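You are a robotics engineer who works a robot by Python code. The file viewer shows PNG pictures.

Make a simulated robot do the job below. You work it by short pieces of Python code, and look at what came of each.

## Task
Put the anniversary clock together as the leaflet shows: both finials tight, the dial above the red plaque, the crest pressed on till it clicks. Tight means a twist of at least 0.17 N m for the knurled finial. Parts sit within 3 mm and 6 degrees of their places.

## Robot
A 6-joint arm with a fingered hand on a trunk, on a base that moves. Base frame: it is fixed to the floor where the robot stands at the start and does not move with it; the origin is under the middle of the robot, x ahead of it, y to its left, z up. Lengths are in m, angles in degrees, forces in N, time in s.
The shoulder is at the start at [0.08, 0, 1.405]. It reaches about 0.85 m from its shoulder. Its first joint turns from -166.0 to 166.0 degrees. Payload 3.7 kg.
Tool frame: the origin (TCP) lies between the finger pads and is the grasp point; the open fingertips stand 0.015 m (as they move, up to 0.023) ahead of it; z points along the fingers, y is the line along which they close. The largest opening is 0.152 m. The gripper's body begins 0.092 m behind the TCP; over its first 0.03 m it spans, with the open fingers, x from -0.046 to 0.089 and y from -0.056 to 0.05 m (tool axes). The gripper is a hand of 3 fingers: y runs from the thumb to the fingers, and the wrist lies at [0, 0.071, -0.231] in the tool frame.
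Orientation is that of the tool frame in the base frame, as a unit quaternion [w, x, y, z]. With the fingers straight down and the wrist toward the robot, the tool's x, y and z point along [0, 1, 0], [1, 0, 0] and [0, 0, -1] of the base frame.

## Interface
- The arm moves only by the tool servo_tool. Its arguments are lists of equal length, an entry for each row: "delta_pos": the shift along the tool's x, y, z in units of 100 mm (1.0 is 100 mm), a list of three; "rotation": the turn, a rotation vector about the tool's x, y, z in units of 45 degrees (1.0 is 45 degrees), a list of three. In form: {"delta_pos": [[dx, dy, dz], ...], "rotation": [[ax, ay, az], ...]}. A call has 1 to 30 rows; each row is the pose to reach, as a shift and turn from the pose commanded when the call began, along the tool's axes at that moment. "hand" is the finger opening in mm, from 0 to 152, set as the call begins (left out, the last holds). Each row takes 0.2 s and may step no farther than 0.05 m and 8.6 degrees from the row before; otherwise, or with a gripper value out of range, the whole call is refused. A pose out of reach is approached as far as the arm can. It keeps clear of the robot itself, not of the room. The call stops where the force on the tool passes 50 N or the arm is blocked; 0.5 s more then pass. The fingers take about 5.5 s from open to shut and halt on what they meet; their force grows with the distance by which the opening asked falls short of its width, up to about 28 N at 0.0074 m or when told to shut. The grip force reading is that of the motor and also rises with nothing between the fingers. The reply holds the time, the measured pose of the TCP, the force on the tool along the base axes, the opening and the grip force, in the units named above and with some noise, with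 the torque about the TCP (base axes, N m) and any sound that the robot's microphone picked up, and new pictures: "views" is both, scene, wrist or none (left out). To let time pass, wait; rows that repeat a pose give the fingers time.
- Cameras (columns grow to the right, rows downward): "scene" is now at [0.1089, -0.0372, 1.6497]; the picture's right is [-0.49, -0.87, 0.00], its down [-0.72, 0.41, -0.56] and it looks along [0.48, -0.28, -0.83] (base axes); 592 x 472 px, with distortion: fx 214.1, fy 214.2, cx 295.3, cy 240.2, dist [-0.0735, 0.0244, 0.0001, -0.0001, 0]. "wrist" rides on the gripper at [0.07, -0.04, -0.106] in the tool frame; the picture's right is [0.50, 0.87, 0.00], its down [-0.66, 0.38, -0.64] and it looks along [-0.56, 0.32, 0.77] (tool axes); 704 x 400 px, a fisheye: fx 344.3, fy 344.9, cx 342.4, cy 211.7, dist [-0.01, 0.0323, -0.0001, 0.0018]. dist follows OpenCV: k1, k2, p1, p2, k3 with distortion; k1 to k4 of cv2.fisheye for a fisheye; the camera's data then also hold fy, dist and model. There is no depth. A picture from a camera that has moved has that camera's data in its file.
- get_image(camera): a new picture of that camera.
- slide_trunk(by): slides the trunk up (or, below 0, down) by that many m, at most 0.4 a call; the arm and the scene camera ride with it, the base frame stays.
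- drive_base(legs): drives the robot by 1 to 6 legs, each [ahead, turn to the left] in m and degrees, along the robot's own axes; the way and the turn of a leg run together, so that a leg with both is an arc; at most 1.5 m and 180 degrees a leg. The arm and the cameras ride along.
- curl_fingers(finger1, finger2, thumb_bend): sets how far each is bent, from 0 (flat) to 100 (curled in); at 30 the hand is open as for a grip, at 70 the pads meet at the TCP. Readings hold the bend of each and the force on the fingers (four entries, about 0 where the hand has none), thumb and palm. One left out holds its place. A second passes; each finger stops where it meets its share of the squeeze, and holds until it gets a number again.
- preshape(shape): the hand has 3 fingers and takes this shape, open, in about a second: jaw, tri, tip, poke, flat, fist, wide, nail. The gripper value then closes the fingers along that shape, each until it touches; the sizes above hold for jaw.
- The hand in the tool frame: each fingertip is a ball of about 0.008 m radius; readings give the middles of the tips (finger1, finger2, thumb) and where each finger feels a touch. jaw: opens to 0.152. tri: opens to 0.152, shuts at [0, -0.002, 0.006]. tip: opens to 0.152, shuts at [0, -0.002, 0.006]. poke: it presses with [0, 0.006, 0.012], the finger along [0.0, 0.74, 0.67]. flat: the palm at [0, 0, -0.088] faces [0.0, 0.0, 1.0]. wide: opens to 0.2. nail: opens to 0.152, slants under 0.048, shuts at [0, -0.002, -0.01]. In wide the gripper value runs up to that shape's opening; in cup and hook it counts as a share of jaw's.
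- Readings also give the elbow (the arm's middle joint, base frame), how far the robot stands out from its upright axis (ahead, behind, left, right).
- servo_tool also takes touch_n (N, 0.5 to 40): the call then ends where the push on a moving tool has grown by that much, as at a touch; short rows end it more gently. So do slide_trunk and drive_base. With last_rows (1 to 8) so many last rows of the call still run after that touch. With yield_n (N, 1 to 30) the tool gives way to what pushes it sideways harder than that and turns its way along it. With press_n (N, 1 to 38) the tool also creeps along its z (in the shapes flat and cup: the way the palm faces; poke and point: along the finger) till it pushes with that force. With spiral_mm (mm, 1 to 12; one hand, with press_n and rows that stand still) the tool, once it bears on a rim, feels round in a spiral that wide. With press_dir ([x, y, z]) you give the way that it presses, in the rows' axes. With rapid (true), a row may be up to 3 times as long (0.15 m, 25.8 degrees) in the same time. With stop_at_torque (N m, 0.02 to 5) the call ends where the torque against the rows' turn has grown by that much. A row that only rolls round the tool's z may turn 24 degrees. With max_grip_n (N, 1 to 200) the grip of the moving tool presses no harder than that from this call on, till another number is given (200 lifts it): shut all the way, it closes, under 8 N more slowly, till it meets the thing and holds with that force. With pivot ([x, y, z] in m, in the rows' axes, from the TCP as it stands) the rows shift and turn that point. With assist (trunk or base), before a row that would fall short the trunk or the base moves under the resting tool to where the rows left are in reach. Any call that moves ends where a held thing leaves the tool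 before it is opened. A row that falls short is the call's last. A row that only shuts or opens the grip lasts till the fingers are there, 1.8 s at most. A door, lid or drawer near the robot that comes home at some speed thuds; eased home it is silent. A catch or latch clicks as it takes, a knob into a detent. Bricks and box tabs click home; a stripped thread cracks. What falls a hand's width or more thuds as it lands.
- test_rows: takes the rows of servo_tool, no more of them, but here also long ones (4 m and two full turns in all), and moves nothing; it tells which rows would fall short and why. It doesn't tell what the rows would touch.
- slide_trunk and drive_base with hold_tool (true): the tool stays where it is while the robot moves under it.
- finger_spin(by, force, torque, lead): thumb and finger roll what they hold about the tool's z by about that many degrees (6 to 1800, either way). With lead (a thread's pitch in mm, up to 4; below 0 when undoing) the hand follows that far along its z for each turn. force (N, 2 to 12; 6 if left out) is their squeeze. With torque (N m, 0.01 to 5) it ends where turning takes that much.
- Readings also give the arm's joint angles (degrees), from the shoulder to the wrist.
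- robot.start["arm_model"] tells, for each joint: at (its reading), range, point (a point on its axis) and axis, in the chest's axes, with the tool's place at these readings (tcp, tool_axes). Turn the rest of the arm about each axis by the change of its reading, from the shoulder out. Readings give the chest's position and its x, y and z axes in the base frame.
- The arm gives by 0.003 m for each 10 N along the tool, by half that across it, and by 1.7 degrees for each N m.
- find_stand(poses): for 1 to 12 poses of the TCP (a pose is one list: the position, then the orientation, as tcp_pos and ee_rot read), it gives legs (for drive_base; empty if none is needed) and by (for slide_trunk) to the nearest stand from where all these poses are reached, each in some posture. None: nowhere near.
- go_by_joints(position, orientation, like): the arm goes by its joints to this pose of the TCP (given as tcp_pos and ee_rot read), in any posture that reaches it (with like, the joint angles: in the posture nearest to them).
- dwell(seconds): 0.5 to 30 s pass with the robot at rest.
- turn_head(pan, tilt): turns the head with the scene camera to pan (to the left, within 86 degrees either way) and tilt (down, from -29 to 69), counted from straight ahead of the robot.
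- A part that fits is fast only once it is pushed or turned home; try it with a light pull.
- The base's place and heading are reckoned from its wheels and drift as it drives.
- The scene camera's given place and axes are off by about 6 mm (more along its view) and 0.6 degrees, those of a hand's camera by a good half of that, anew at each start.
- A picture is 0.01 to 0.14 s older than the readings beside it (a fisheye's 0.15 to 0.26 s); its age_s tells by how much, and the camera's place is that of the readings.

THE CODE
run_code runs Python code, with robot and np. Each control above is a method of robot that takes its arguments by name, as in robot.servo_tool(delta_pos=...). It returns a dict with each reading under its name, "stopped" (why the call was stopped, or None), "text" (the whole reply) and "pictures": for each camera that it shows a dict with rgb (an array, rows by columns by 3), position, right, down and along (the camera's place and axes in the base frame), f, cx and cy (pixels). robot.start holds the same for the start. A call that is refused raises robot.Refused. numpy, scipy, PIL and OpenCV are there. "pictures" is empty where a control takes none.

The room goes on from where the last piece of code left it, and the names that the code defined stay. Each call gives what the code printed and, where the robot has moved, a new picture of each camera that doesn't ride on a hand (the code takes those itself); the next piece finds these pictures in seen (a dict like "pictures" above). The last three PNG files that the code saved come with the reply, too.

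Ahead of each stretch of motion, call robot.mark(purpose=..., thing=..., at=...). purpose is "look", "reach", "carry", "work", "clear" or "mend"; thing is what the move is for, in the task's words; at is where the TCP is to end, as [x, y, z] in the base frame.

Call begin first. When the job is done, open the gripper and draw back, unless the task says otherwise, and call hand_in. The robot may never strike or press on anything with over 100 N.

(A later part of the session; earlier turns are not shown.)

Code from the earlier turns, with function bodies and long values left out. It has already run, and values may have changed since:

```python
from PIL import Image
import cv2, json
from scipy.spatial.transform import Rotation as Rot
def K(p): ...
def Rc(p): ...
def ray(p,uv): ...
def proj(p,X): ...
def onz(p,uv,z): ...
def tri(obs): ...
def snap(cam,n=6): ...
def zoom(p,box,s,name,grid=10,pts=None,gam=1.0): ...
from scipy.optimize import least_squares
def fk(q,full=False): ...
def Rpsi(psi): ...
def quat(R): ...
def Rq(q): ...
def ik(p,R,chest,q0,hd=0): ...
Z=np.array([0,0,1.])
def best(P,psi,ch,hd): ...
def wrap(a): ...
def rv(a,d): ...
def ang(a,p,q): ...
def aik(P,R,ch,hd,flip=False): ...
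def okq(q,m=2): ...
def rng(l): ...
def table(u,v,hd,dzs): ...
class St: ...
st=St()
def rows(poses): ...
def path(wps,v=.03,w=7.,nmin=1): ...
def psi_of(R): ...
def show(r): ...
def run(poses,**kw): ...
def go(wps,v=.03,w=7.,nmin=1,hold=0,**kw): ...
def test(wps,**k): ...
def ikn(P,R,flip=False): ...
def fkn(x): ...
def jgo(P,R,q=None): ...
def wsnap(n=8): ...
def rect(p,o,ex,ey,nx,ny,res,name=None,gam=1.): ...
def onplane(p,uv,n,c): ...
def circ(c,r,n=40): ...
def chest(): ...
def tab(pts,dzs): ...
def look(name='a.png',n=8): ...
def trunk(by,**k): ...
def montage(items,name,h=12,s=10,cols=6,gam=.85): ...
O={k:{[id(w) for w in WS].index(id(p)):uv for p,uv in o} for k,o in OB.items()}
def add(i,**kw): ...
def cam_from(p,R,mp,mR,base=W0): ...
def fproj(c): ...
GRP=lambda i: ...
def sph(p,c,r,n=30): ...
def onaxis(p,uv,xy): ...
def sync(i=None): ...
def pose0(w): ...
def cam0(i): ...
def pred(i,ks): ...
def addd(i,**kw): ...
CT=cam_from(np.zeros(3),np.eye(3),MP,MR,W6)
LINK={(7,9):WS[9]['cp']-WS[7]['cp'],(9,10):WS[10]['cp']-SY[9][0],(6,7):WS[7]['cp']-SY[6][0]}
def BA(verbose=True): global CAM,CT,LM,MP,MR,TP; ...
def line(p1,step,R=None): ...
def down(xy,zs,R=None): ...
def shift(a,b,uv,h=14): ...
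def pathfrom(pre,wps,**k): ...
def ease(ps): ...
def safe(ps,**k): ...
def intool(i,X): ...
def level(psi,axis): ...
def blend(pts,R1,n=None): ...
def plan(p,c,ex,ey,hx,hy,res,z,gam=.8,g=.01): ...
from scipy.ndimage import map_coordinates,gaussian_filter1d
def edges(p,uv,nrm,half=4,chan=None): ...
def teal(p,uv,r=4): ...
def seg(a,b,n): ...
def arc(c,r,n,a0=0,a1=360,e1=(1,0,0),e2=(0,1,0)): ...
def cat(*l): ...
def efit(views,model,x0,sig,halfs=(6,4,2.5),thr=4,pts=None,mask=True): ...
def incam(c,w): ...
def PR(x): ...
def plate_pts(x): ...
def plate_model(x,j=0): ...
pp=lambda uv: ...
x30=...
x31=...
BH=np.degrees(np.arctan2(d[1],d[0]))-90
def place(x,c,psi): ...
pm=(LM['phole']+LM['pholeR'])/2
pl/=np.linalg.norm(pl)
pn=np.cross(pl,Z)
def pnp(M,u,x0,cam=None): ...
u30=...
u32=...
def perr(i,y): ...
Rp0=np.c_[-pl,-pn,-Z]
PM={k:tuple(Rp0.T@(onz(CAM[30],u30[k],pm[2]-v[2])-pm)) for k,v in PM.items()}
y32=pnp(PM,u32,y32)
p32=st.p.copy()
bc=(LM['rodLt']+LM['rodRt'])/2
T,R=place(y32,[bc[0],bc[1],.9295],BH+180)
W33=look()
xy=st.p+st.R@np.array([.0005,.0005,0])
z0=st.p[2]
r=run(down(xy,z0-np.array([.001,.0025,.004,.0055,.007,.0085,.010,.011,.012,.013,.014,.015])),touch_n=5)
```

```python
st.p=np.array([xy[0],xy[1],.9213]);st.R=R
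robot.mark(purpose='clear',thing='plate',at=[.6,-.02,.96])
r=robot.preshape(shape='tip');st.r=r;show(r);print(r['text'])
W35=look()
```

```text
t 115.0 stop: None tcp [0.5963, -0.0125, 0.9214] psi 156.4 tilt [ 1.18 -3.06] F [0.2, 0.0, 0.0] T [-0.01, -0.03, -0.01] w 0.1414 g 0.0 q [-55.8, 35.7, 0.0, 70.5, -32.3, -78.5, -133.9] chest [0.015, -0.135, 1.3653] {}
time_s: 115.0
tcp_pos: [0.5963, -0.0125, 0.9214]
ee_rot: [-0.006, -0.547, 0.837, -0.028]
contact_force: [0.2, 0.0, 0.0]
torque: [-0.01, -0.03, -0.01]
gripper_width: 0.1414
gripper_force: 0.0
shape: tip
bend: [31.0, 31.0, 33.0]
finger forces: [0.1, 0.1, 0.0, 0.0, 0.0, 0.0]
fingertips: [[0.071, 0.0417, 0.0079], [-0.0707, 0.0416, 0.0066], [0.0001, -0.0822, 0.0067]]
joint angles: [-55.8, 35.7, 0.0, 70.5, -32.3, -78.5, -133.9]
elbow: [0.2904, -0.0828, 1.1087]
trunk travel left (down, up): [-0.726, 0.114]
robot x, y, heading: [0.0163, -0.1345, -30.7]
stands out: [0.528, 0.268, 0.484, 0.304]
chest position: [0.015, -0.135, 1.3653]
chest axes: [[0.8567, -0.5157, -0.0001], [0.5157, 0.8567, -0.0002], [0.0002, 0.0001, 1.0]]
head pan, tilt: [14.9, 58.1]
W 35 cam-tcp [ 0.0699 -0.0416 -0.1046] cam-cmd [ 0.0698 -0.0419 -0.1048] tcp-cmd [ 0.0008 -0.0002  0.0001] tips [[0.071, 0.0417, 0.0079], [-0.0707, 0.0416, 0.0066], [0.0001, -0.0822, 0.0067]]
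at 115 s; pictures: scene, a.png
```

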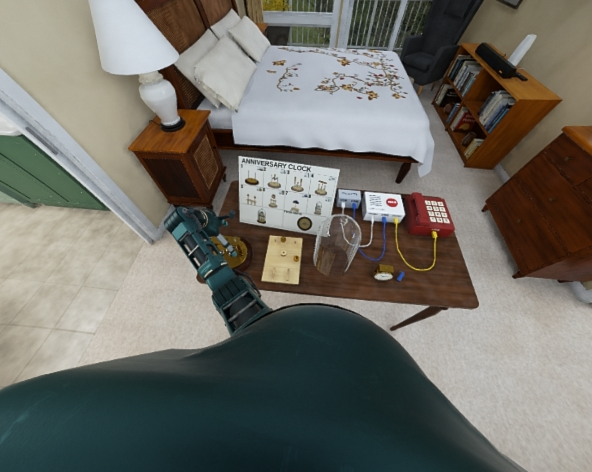

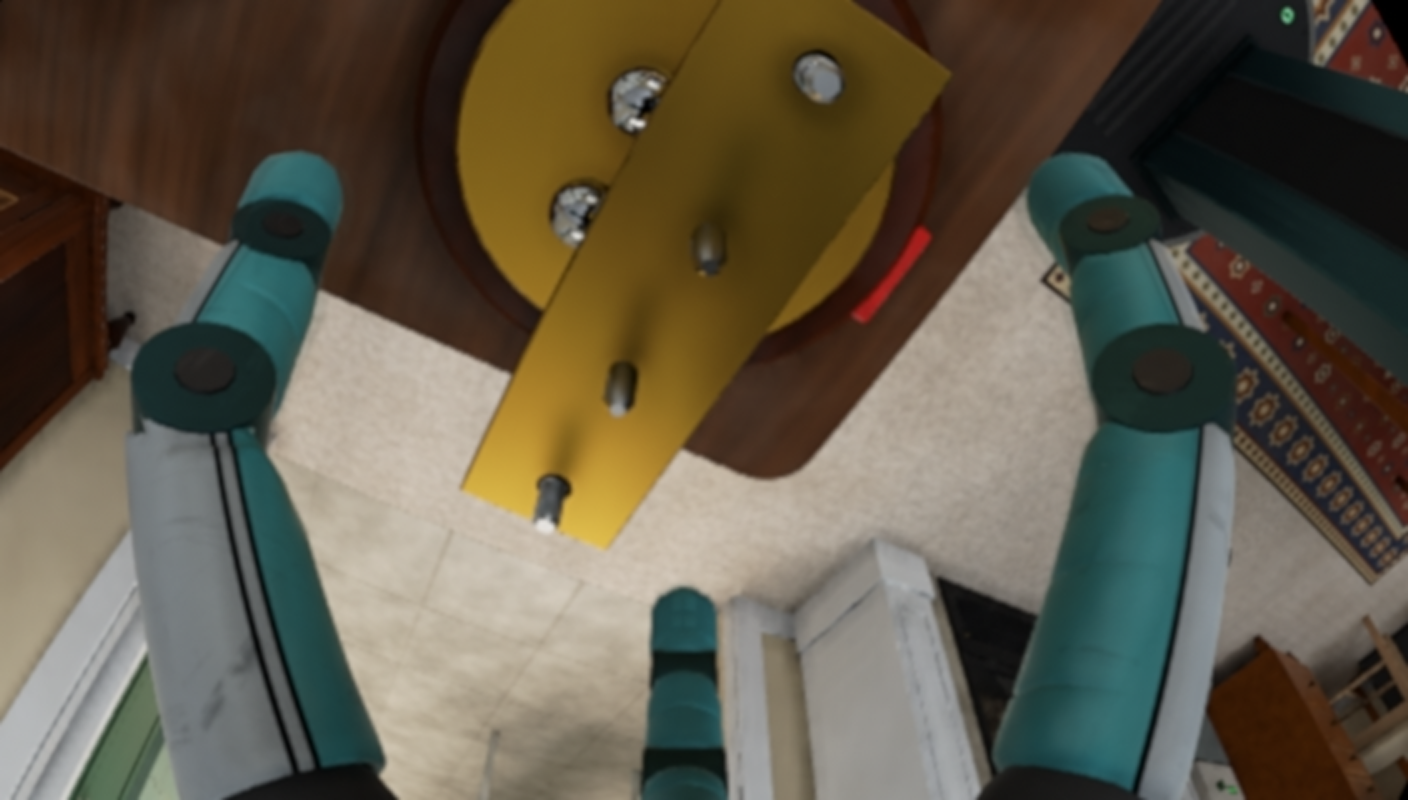

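```python
u35=dict(c1=(230.3,244.7),c2=(303,275),c3=(476.5,36.5),pL=(309,205),pR=(354.7,134))
add(35,rodLt=(273,263.5),rodRt=(412.3,41))
montage([(k,W35,v) for k,v in u35.items()]+[(k,W35,O[k][35]) for k in('rodLt','rodRt')],'b.png',h=14,s=8,cols=7,gam=.7)
def edges(p,uv,nrm,half=4,chan=None):
    img=(p['rgb']/255.)**2.2;t=np.arange(-half,half+.01,.25);out=[];ww=[]
    for c,n in zip(uv,nrm):
        tg=np.array([-n[1],n[0]]);pr=0
        for k in(-1,0,1):
            xy=c+k*tg+t[:,None]*n;pr=pr+np.array([map_coordinates(img[...,j],[xy[:,1],xy[:,0]],order=1,mode='nearest') for j in range(3)])/3
        pr=pr*(116*(pr.mean(1)+.003)**-.545)[:,None]
        g=np.linalg.norm(gaussian_filter1d(pr,3,axis=1,order=1,mode='nearest'),axis=0)*4;j=np.argmax(g)
        ok=2<j<len(t)-3 and 2<c[0]<img.shape[1]-3 and 3<c[1]<img.shape[0]-3
        d=t[j]+(.125*(g[j-1]-g[j+1])/(g[j-1]-2*g[j]+g[j+1]) if ok else 0)
        out.append(c+d*n);ww.append(g[j] if ok else 0)
    return np.array(out),np.array(ww)
def tangent(c,r,cam,side):
    d=cam['position'][:2]-c;L=np.linalg.norm(d);a=np.arctan2(d[1],d[0])+side*np.arccos(r/L);return c+r*np.array([np.cos(a),np.sin(a)])
dv=[(CAM[1],-1,.9),(CAM[5],-1,.88),(CAM[7],-1,.86),(CAM[22],1,.93),(CAM[23],1,.9)]
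def dome_model(x,j):
    cam,side,zt=dv[j];t=tangent(x[:2]/1000,x[2]/1000,cam,side);return seg([*t,.795],[*t,zt],25)
xd=efit([v[0] for v in dv],dome_model,[465,-426,74],[10,10,1],halfs=(12,6,3))
Image.fromarray(np.vstack([np.hstack([(lambda a:[cv2.circle(a,tuple(int(q) for q in uv),1,(255,0,255),-1) for uv in proj(dv[j][0],dome_model(xd,j)[0])] and a)(dv[j][0]['rgb'].copy())[:200] for j in js]) for js in((0,2),(3,4))])).save('c.png')
S3=snap('scene',10);zoom(S3,(150,195,260,305),9,'a.png',0,gam=.6)
tab([('finA',[.5074,-.295,z]) for z in(.804,.83,.86)]+[('finB',[.614,-.265,.804])],[0,-.02,-.04])
```

```text
n [21, 25, 25, 24, 25] med res px 0.36 x [ 472.38 -437.89   73.43] sd [0.55 0.62 0.75]
finA [(0, [[24, 156], [172, 304]]), (-0.02, [[-40, -32], [0, 156], [172, 318]]), (-0.04, [[46, 156], [172, 282]])]
finA [(0, [[32, 156], [172, 296]]), (-0.02, [[48, 156], [174, 280]]), (-0.04, [[58, 154], [174, 270]])]
finA [(0, [[54, 154], [174, 274]]), (-0.02, [[62, 154], [174, 266]]), (-0.04, [[68, 154], [174, 260]])]
finB [(0, [[120, 164], [178, 220]]), (-0.02, [[108, 162], [178, 232]]), (-0.04, [[98, 162], [178, 242]])]
at 115 s; pictures: b.png, c.png, a.png
```

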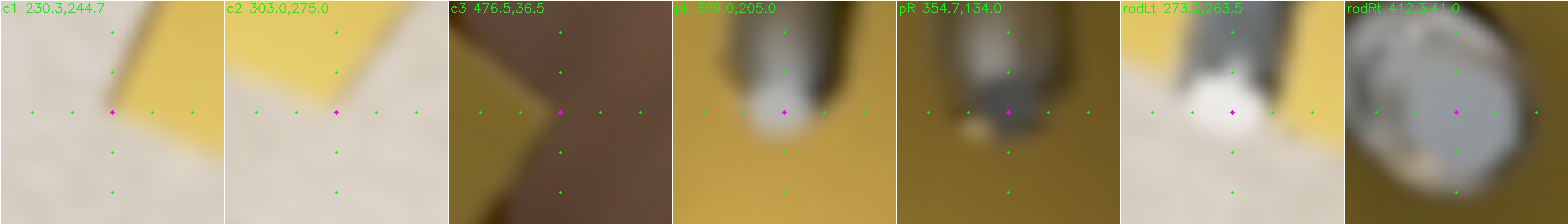

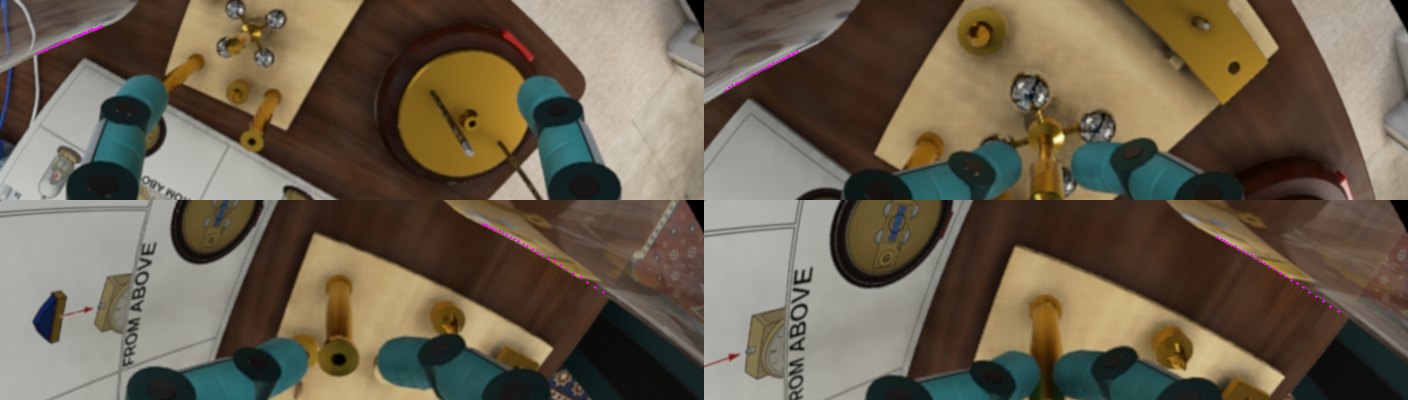

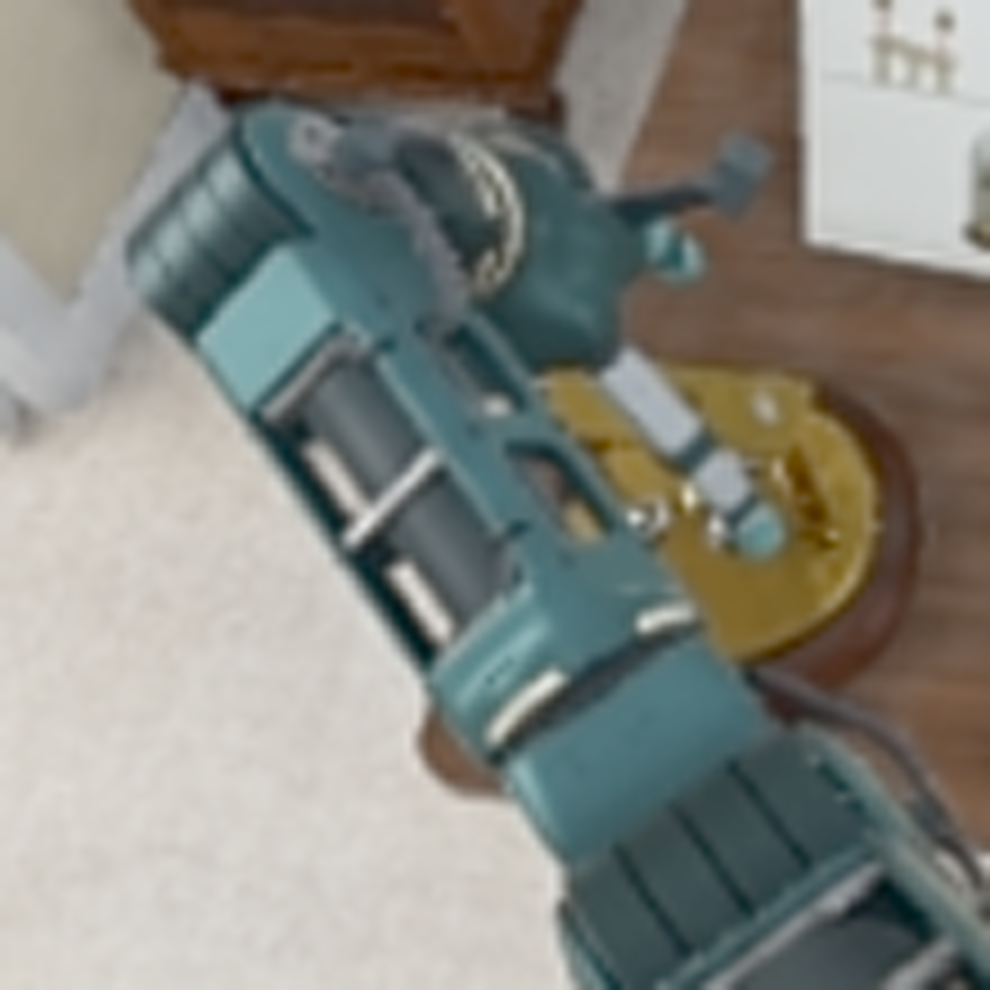

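```python
add(35,rodLt=(272.4,262.5),rodRt=(412.8,41.2));u35.update(c2=(302.4,274.8),c3=(475.8,36.8),pL=(308.4,204.7),pR=(354.5,133.4))
LINK[(33,35)]=np.array([xy[0],xy[1],.9213])-W33['cp']
BA('rodLt rodRt finAs finBs');y35=pnp(PM,u35,y32);perr(35,y35)
print(onplane(CT,(154,189),[1,0,0],.011),onaxis(CAM[7],(284,230.5),LM['finBs']),onaxis(CAM[29],(23,7),LM['finBs']))
fA=LM['finAs'].copy();fB=LM['finBs'].copy();DOME=np.array([xd[0]/1000,xd[1]/1000,.783])
sync(35);p=st.p.copy()
robot.mark(purpose='reach',thing='finial',at=[fA[0],fA[1],.804])
ps=ease(path([([p[0],p[1]-.002,.955],156),([.575,-.09,.972],135),([.535,-.21,.925],88),([.513,-.275,.865],58),([fA[0],fA[1],.842],46)],v=.025,w=7))
print(len(ps));r=safe(ps,hand=40);W36=look();LINK[(35,36)]=W36['cp']-p
montage(pred(36,'finAs finBs trayBR trayBL trayFL leafBL leafBR rodRt'),'b.png',h=30,s=6,cols=4)
```

```text
rms px 0.28 mount [ 0.0698 -0.0406 -0.1059] sd mm [0.4 0.4 1.8] rot [-0.02 -0.21  0.18]
bad [('rodRb', 9, array([ 1.3, -0.4]))]
 v 32 [ 0.5973 -0.0136  0.9485] dp [-0.1  0.   0. ] dr [-0.02  0.03 -0.07] tilt [2.36 0.82] psi 156.23 p-cmd [ 0.7  0.  -1. ]
 v 33 [ 0.597  -0.012   0.9317] dp [0.6 0.2 0.1] dr [-0.04  0.08  0.06] tilt [ 1.02 -3.04] psi 156.46 p-cmd [ 0.7  0.  -0.5]
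 v 35 [ 0.5964 -0.0124  0.9207] dp [ 0.   0.1 -0.2] dr [-0.01  0.01 -0.03] tilt [ 1.14 -3.08] psi 156.32 p-cmd [ 0.8 -0.1 -0.6]
  rodLt [0.6222 0.0169 0.931 ] [0.4 0.4 1.9]
  rodRt [ 0.583  -0.0751  0.931 ] [0.4 0.4 1.9]
  finBs [ 0.6142 -0.2652  0.8031] [0.4 0.4 2. ]
  finAs [ 0.5076 -0.295   0.8022] [0.4 0.4 2. ]
x [ 13.   -12.27   2.49  -1.74  -2.01  -0.44] sd [0.1  0.09 0.19 0.35 0.16 0.09] res [-0.   0.1  0.1  0.   0.  -0.  -0.2 -0.3  0.1  0.2]
hL [  0.07  -0.73 -18.02]
hR [ -0.31  -0.2  -17.43]
plate normal tilt [ 0.34 -0.55]
[ 0.011  -0.0574 -0.0467] (array([ 0.6142, -0.2655,  0.8242]), 0.603) (array([ 0.6142, -0.2657,  0.8227]), 0.581)
21
t 119.5 stop: None tcp [0.5109, -0.2956, 0.8419] psi 46.5 tilt [0.04 0.11] F [-0.2, 0.7, -0.5] T [-0.02, 0.01, 0.04] w 0.0404 g 0.1 q [-22.8, 33.4, 0.0, 58.4, -34.7, -113.4, -62.6] chest [0.0147, -0.135, 1.3653] {"joints allow a turn about the tool's z of": [0.0, -110.0]}
W 36 cam-tcp [ 0.0709 -0.0429 -0.1067] cam-cmd [ 0.0677 -0.0418 -0.1066] tcp-cmd [ 0.0033 -0.0006 -0.0001] tips [[0.0245, 0.0144, 0.0053], [-0.024, 0.0147, 0.0057], [0.0, -0.0275, 0.0064]]
at 120 s; pictures: scene, a.png, b.png
```

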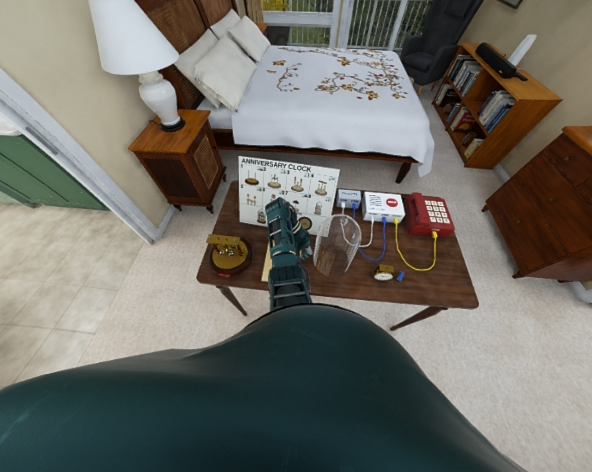

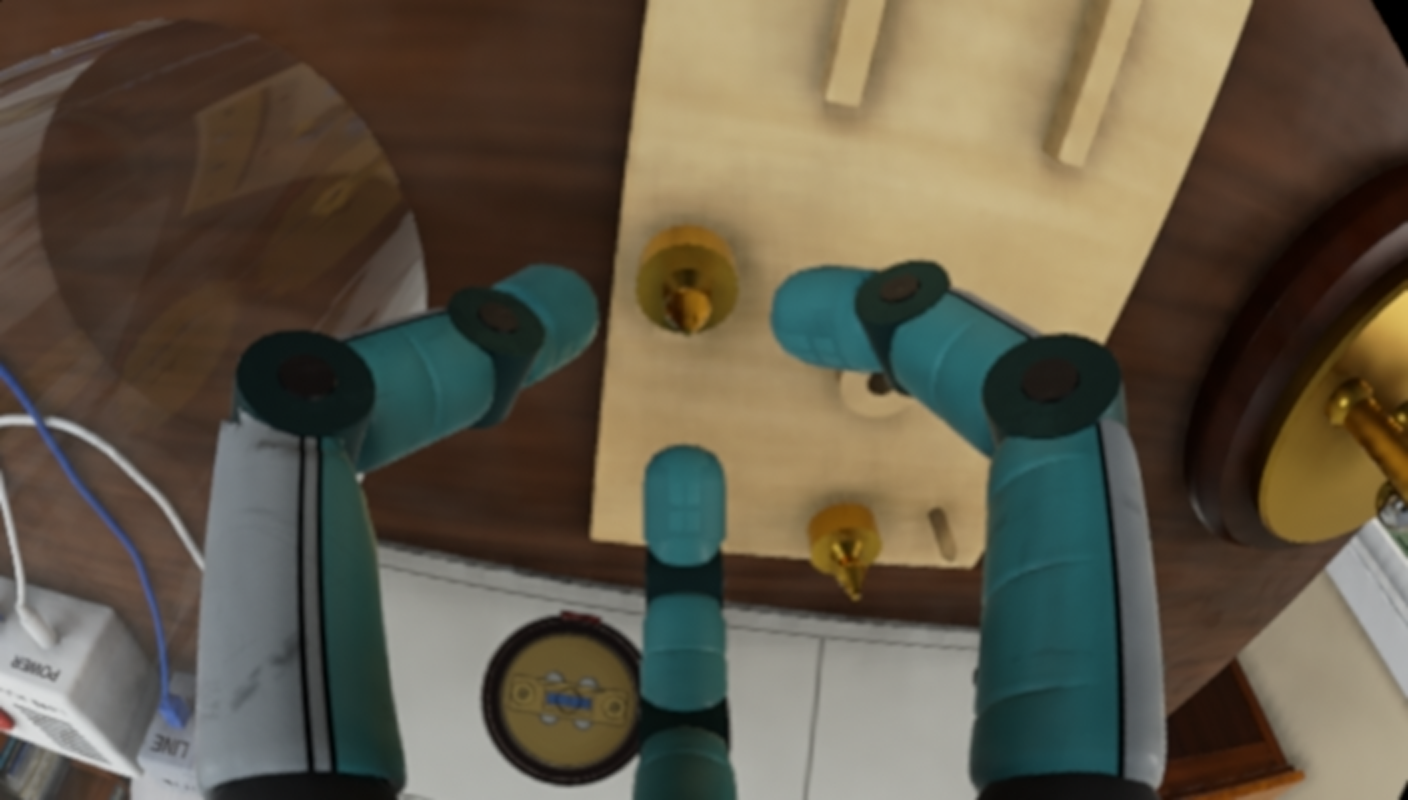

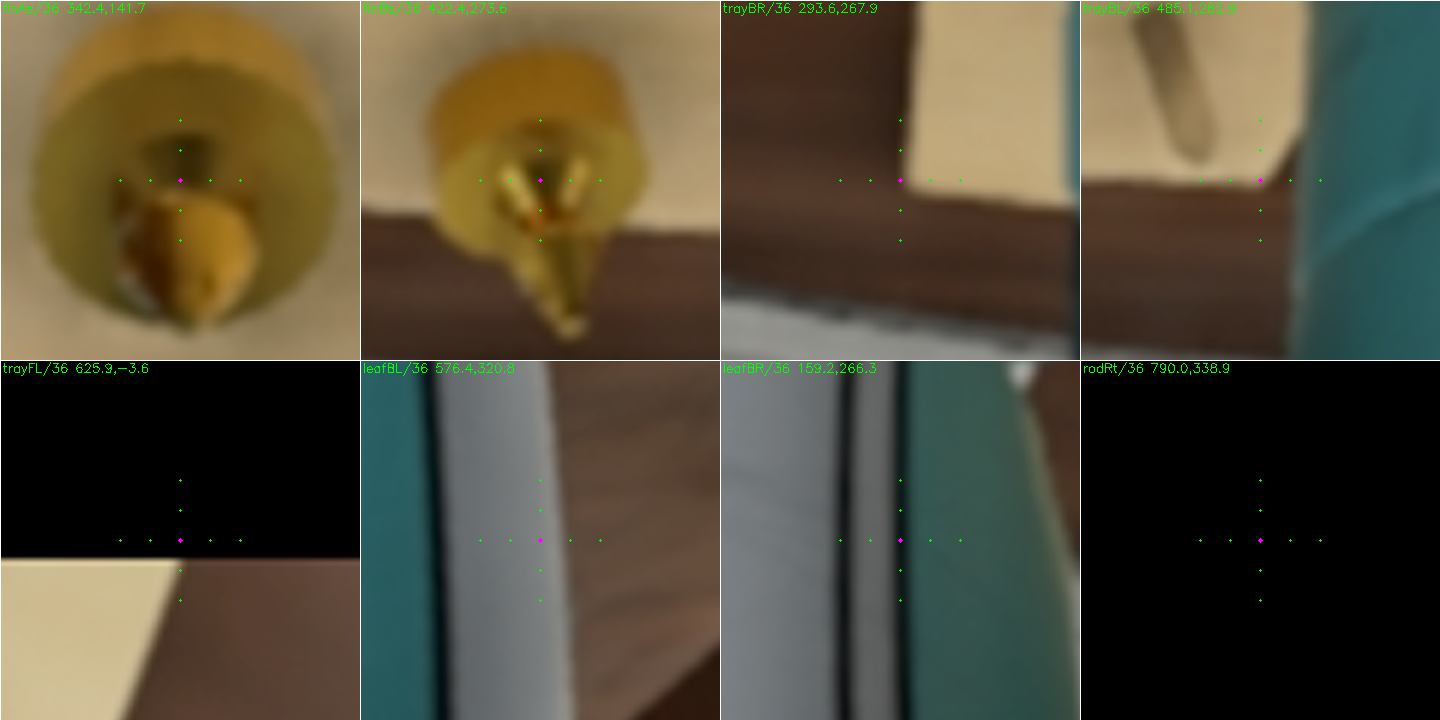

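```python
addd(36,finAs=(.8,2.8),finBs=(.6,1),trayBR=(.8,1.7),trayBL=(1,1.1));LINK.pop((35,36))
BA('finAs finBs trayBR trayBL');fA=LM['finAs'].copy()
r=run(blend([[fA[0],fA[1],z] for z in[.838,.833,.828,.823,.818,.813,.8095,.807,.8055,.8047,.8047]],Rpsi(45),6),touch_n=3)
W37=look()
montage(pred(37,'finAs finBs trayBR trayBL'),'b.png',h=40,s=4,cols=4)
print(proj(CT,[[0,0,.002],[-.0008,.0003,.002]]))
```

```text
rms px 0.28 mount [ 0.0697 -0.0407 -0.1059] sd mm [0.4 0.4 1.8] rot [-0.03 -0.21  0.19]
bad [('rodRb', 9, array([ 1.3, -0.4]))]
 v 33 [ 0.597  -0.012   0.9318] dp [0.6 0.2 0.1] dr [-0.04  0.08  0.06] tilt [ 1.02 -3.03] psi 156.47 p-cmd [ 0.8  0.  -0.4]
 v 35 [ 0.5964 -0.0124  0.9207] dp [ 0.   0.1 -0.2] dr [-0.01  0.01 -0.03] tilt [ 1.14 -3.08] psi 156.32 p-cmd [ 0.8 -0.1 -0.6]
 v 36 [ 0.5094 -0.2961  0.8419] dp [-0.6 -0.2 -0.6] dr [-0.01  0.02 -0.06] tilt [-0.07  0.03] psi 46.40 p-cmd [ 1.7 -1.1 -0.1]
  finBs [ 0.6144 -0.2653  0.8029] [0.4 0.4 1.9]
  trayBR [ 0.6038 -0.3535  0.7887] [0.4 0.4 1.9]
  trayBL [ 0.6592 -0.2138  0.7893] [0.4 0.4 1.9]
  finAs [ 0.5079 -0.2951  0.8026] [0.4 0.4 2. ]
t 121.9 stop: None tcp [0.5093, -0.2955, 0.8042] psi 45.6 tilt [ 0.36 -0.02] F [0.5, 0.0, 0.7] T [0.04, 0.03, -0.01] w 0.0404 g 0.0 q [-22.8, 35.1, 0.0, 46.9, -32.5, -105.4, -55.8] chest [0.0149, -0.1351, 1.3653] {"joints allow a turn about the tool's z of": [40.0, -110.0]}
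W 37 cam-tcp [ 0.069  -0.0417 -0.1038] cam-cmd [ 0.0678 -0.0421 -0.1028] tcp-cmd [ 0.0014 -0.0004 -0.0005] tips [[0.0245, 0.0144, 0.0053], [-0.024, 0.0147, 0.0057], [0.0, -0.0275, 0.0064]]
[[342.1074 193.5003]
 [341.7446 195.2205]]
at 122 s; pictures: scene, a.png, b.png
```

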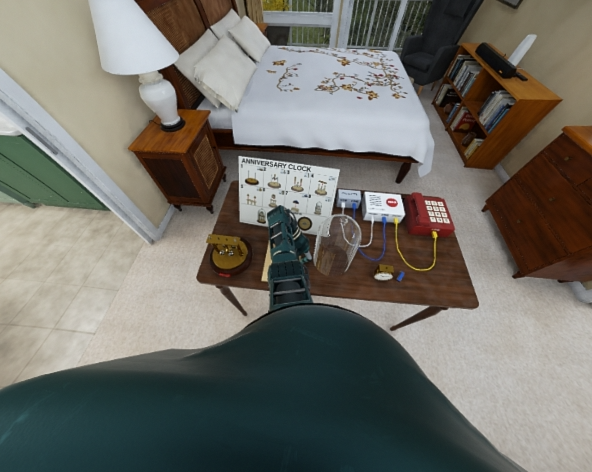

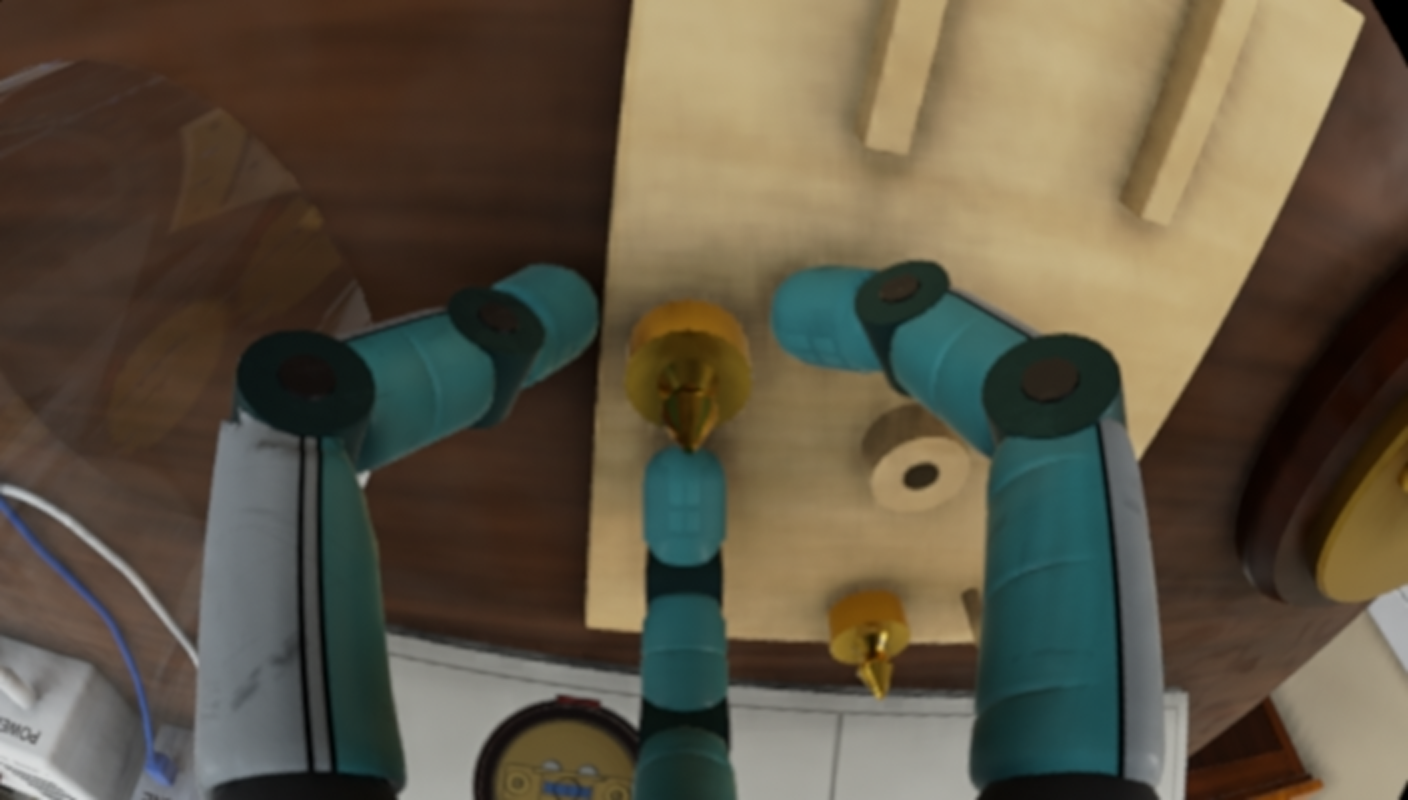

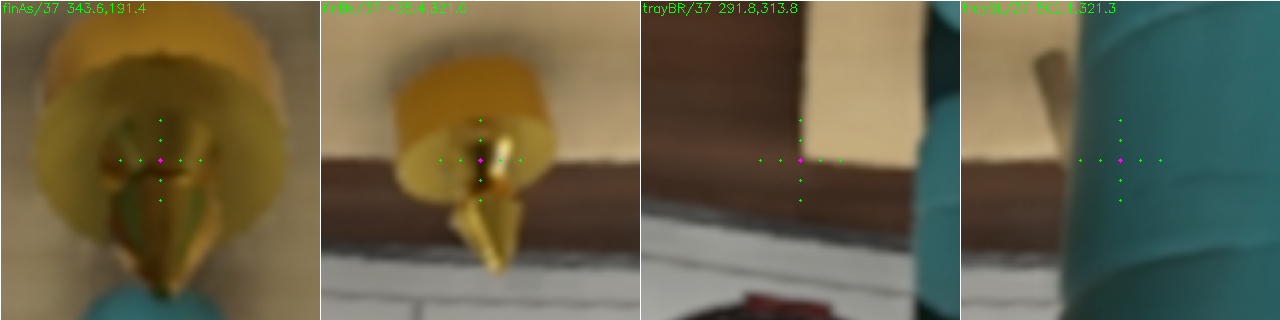

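```python
addd(37,finAs=(.5,-1.2),finBs=(-1,-.3),trayBR=(.4,-1));add(37,trayFL=(682,9.5),leafBL=(594,345.5))
BA('finAs finBs');f=intool(37,LM['finAs']);print(f)
sync(37);T=LM['finAs'].copy();T[2]=st.p[2];p37=st.p.copy()
r=run([(T,Rpsi(45.3))]*3,hand=0,max_grip_n=10);print(r['finger forces'])
W38=look(None)
zoom(W37,(290,130,400,250),6,'a.png');zoom(W38,(290,130,400,250),6,'b.png')
```

```text
rms px 0.29 mount [ 0.0698 -0.041  -0.106 ] sd mm [0.3 0.3 1.8] rot [-0.01 -0.19  0.19]
bad [('rodRb', 9, array([ 1.3, -0.4]))]
 v 35 [ 0.5964 -0.0124  0.9207] dp [ 0.   0.1 -0.2] dr [-0.01  0.01 -0.03] tilt [ 1.14 -3.08] psi 156.32 p-cmd [ 0.8 -0.1 -0.6]
 v 36 [ 0.5093 -0.2961  0.8418] dp [-0.6 -0.2 -0.6] dr [ 0.01  0.01 -0.09] tilt [-0.05  0.05] psi 46.37 p-cmd [ 1.7 -1.1 -0.2]
 v 37 [ 0.5088 -0.2961  0.8043] dp [-0.8  0.   0.9] dr [-0.02 -0.05  0.01] tilt [ 0.43 -0.09] psi 45.50 p-cmd [ 1.  -1.  -0.4]
  finBs [ 0.6145 -0.2655  0.8029] [0.4 0.3 1.9]
  finAs [ 0.5079 -0.2952  0.802 ] [0.4 0.3 1.9]
[ 0.0013 -0.      0.0023]
t 123.0 stop: None tcp [0.5078, -0.2951, 0.805] psi 45.1 tilt [-0.12  0.3 ] F [-0.5, 0.3, 0.9] T [0.02, 0.03, -0.04] w 0.0176 g 5.3 q [-22.8, 35.6, 0.0, 46.0, -32.2, -105.8, -55.4] chest [0.0146, -0.1351, 1.3653] {'mean force': [-0.14, -0.1, 0.48], 'touch': [[0.0106, 0.0074, 0.0074], [-0.0115, 0.0051, 0.007], [0.0001, -0.0111, 0.0067]], "joints allow a turn about the tool's z of": [40.0, -110.0]}
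[1.8, 1.3, 0.1, 0.0, 1.8, 0.0]
W 38 cam-tcp [ 0.069  -0.0398 -0.1042] cam-cmd [ 0.0687 -0.0397 -0.1052] tcp-cmd [-0.0001  0.0001  0.0007] tips [[0.0172, 0.0101, 0.0069], [-0.0174, 0.0102, 0.0062], [-0.0001, -0.0185, 0.0069]]
at 123 s; pictures: scene, a.png, b.png
```

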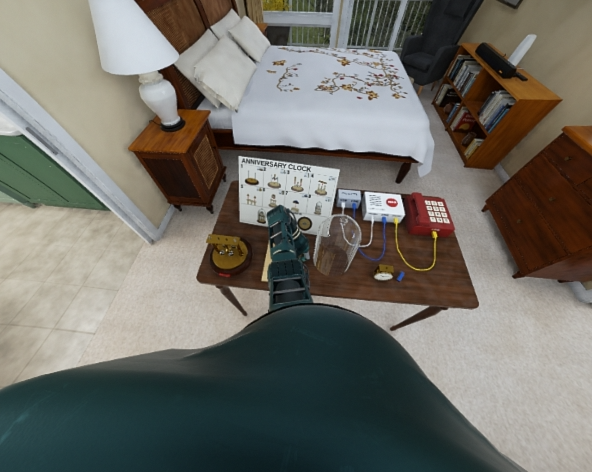

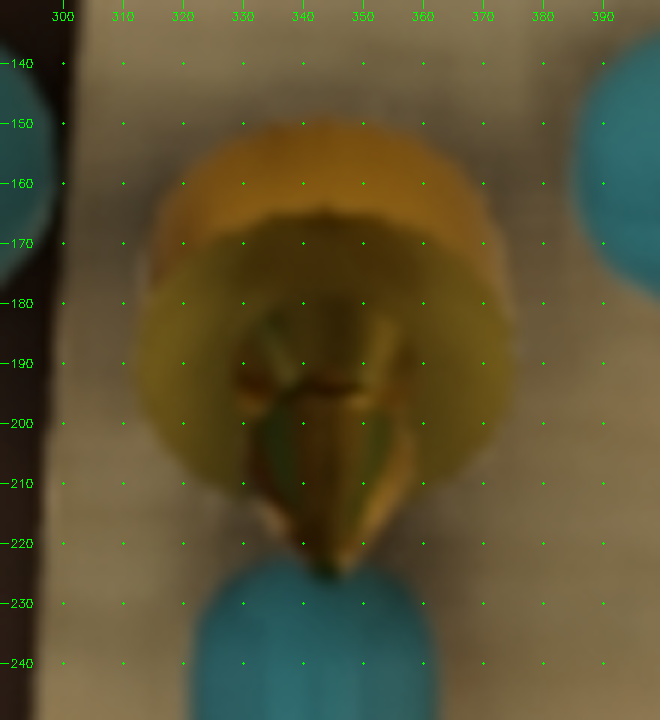

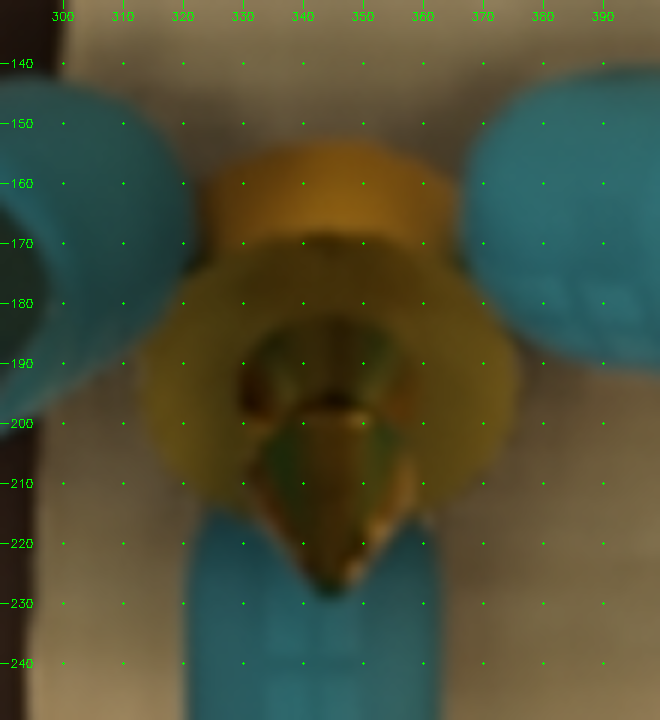

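```python
rR=LM['rodRt'].copy();robot.mark(purpose='carry',thing='finial',at=[rR[0],rR[1],.946])
p=st.p.copy()
ps=pathfrom(down(p,[p[2],p[2]+.002,p[2]+.007,p[2]+.016]),[([p[0]+.001,p[1]+.004,.84],52),([.522,-.25,.89],80),([.555,-.16,.965],130),([.578,-.09,.98],165),([rR[0],rR[1],.972],175)],v=.028,w=7.5)
ps=ease(ps);print(len(ps));r=safe(ps);W39=look();print(r['finger forces'])
zoom(W39,(290,110,400,250),6,'b.png')
montage(pred(39,'rodRt rodLt pb1 pb2 trayFL leafBL'),'c.png',h=14,s=8,cols=6)
```

```text
25
t 128.1 stop: None tcp [0.5856, -0.0749, 0.9722] psi 174.6 tilt [-0.32  0.02] F [0.1, -0.3, -0.3] T [0.01, 0.03, 0.0] w 0.0207 g 9.8 q [-45.0, 31.2, 0.0, 91.5, -12.2, -84.8, -163.7] chest [0.0149, -0.1351, 1.3653] {'touch': [[0.0115, 0.0072, 0.0062], [-0.0112, 0.0065, 0.0053], [-0.0004, -0.0107, 0.0063]], "joints allow a turn about the tool's z of": [80.0, 0.0]}
W 39 cam-tcp [ 0.0712 -0.0402 -0.1055] cam-cmd [ 0.0709 -0.0427 -0.1055] tcp-cmd [0.0024 0.0003 0.0002] tips [[0.0164, 0.0096, 0.0047], [-0.0165, 0.009, 0.0048], [0.0, -0.0175, 0.0058]]
[8.5, 8.1, 0.1, 0.0, 8.8, 0.0]
at 128 s; pictures: scene, a.png, b.png, c.png
```

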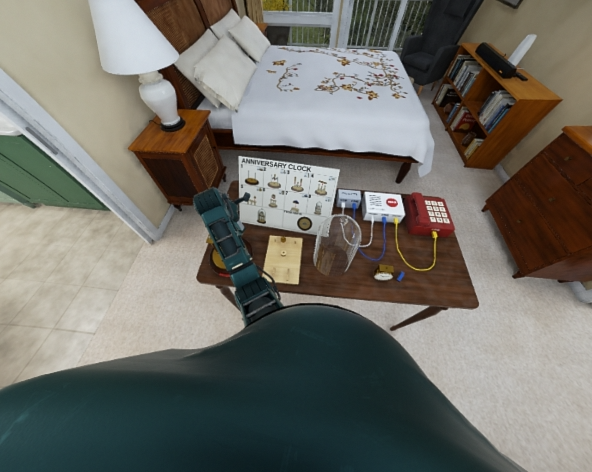

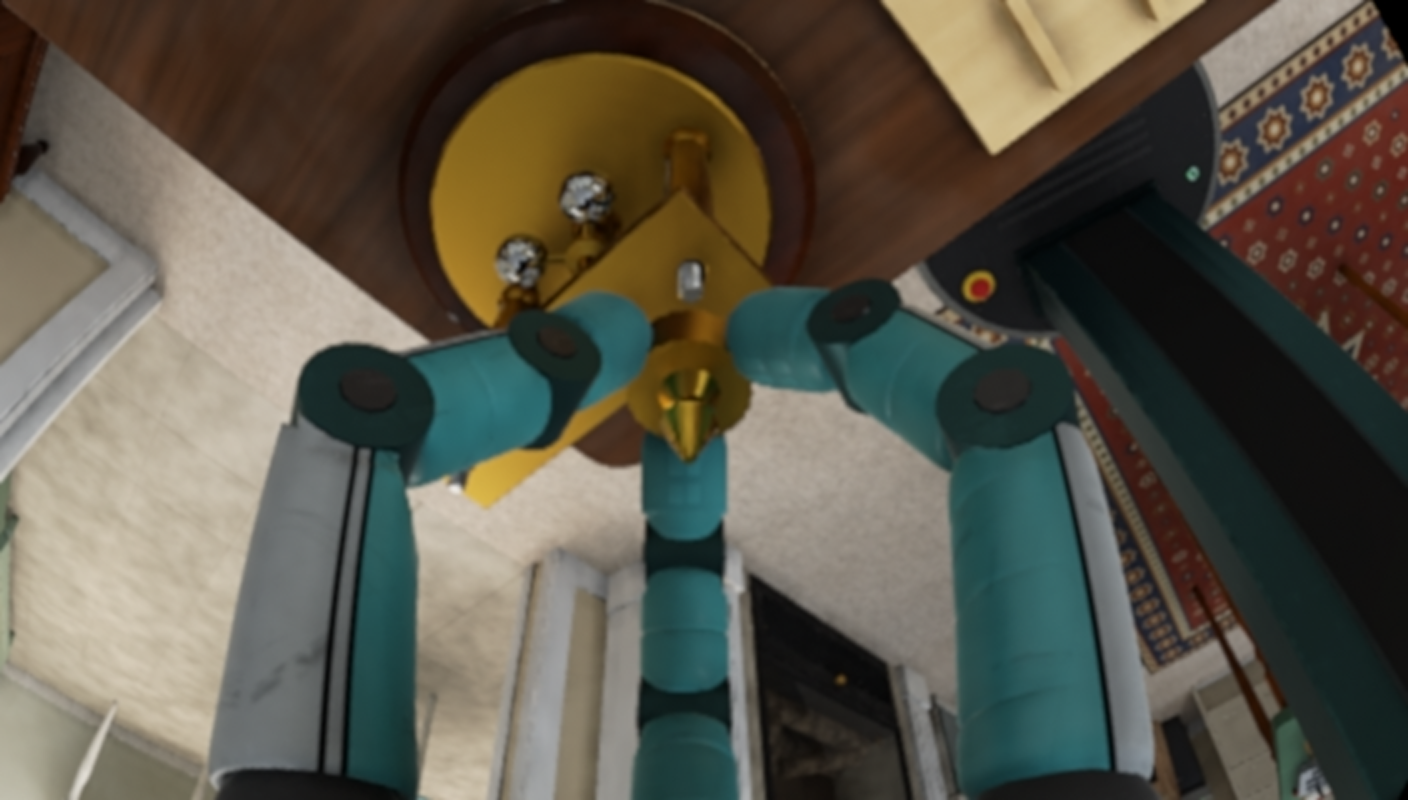

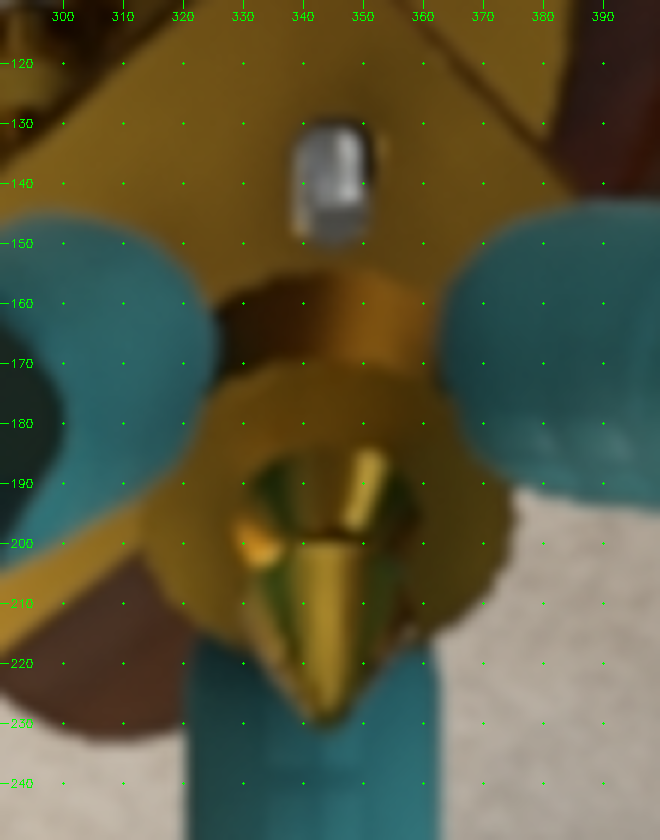

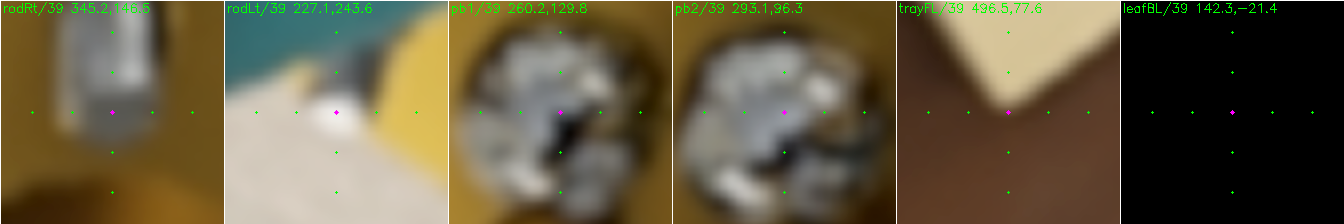

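```python
addd(39,rodRt=(0,.1),rodLt=(0,.5),pb1=(-.2,.5),pb2=(-.2,1.2),trayFL=(-.6,1))
BA('rodRt rodLt')
ft=onz(CT,(344.2,195.5),.0015);fb=ft+[.0001,0,.013];print(ft)
sync(39);R=Rpsi(175);T=LM['rodRt']-R@fb;print(T);p39=st.p.copy()
r=run(blend([T+[0,0,d] for d in[.022,.017,.012,.008,.005,.003,.0015,0,-.001,-.002,-.003,-.004,-.005,-.006]],R,3),touch_n=2.5)
W40=look();zoom(W40,(290,110,400,250),6,'b.png')
```

```text
rms px 0.29 mount [ 0.0698 -0.041  -0.106 ] sd mm [0.3 0.3 1.8] rot [-0.01 -0.21  0.19]
bad [('rodRb', 9, array([ 1.3, -0.4]))]
 v 36 [ 0.5093 -0.2961  0.8418] dp [-0.6 -0.2 -0.6] dr [ 0.01  0.01 -0.09] tilt [-0.05  0.05] psi 46.37 p-cmd [ 1.7 -1.1 -0.2]
 v 37 [ 0.5088 -0.2961  0.8043] dp [-0.8  0.   0.9] dr [-0.02 -0.05  0.01] tilt [ 0.43 -0.09] psi 45.50 p-cmd [ 0.9 -1.  -0.4]
 v 39 [ 0.5852 -0.0755  0.9724] dp [ 0.1 -0.2  0.1] dr [-0.12  0.    0.04] tilt [-0.29 -0.03] psi 174.60 p-cmd [ 1.9 -0.3  0.4]
  rodLt [0.6224 0.0168 0.9311] [0.3 0.4 1.9]
  rodRt [ 0.5832 -0.0753  0.9311] [0.3 0.3 1.9]
[-0.0001  0.0009  0.0015]
[ 0.5841 -0.0753  0.9456]
t 131.9 stop: stopped in row 14: the force on the tool changed by as much as was asked; the commanded pose now lies on the row's line, as far along as the tool got tcp [0.5837, -0.075, 0.9379] psi 175.1 tilt [-0.32  0.18] F [0.2, 0.7, -1.9] T [-0.05, -0.01, -0.04] w 0.0201 g 6.7 q [-45.0, 28.8, 0.0, 87.9, -12.1, -78.8, -162.8] chest [0.0151, -0.1348, 1.3653] {'touch': [[0.0119, 0.0065, 0.0057], [-0.0108, 0.006, 0.0068], [0.0004, -0.0115, 0.0063]], "joints allow a turn about the tool's z of": [90.0, 0.0], 'stopped in row 14': "the force on the tool changed by as much as was asked; the commanded pose now lies on the row's line, as far along as the tool got"}
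W 40 cam-tcp [ 0.0702 -0.0416 -0.1054] cam-cmd [ 0.0702 -0.0416 -0.1054] tcp-cmd [0. 0. 0.] tips [[0.0159, 0.0095, 0.0058], [-0.0162, 0.0095, 0.006], [0.0, -0.0175, 0.0058]]
at 132 s; pictures: scene, a.png, b.png
```

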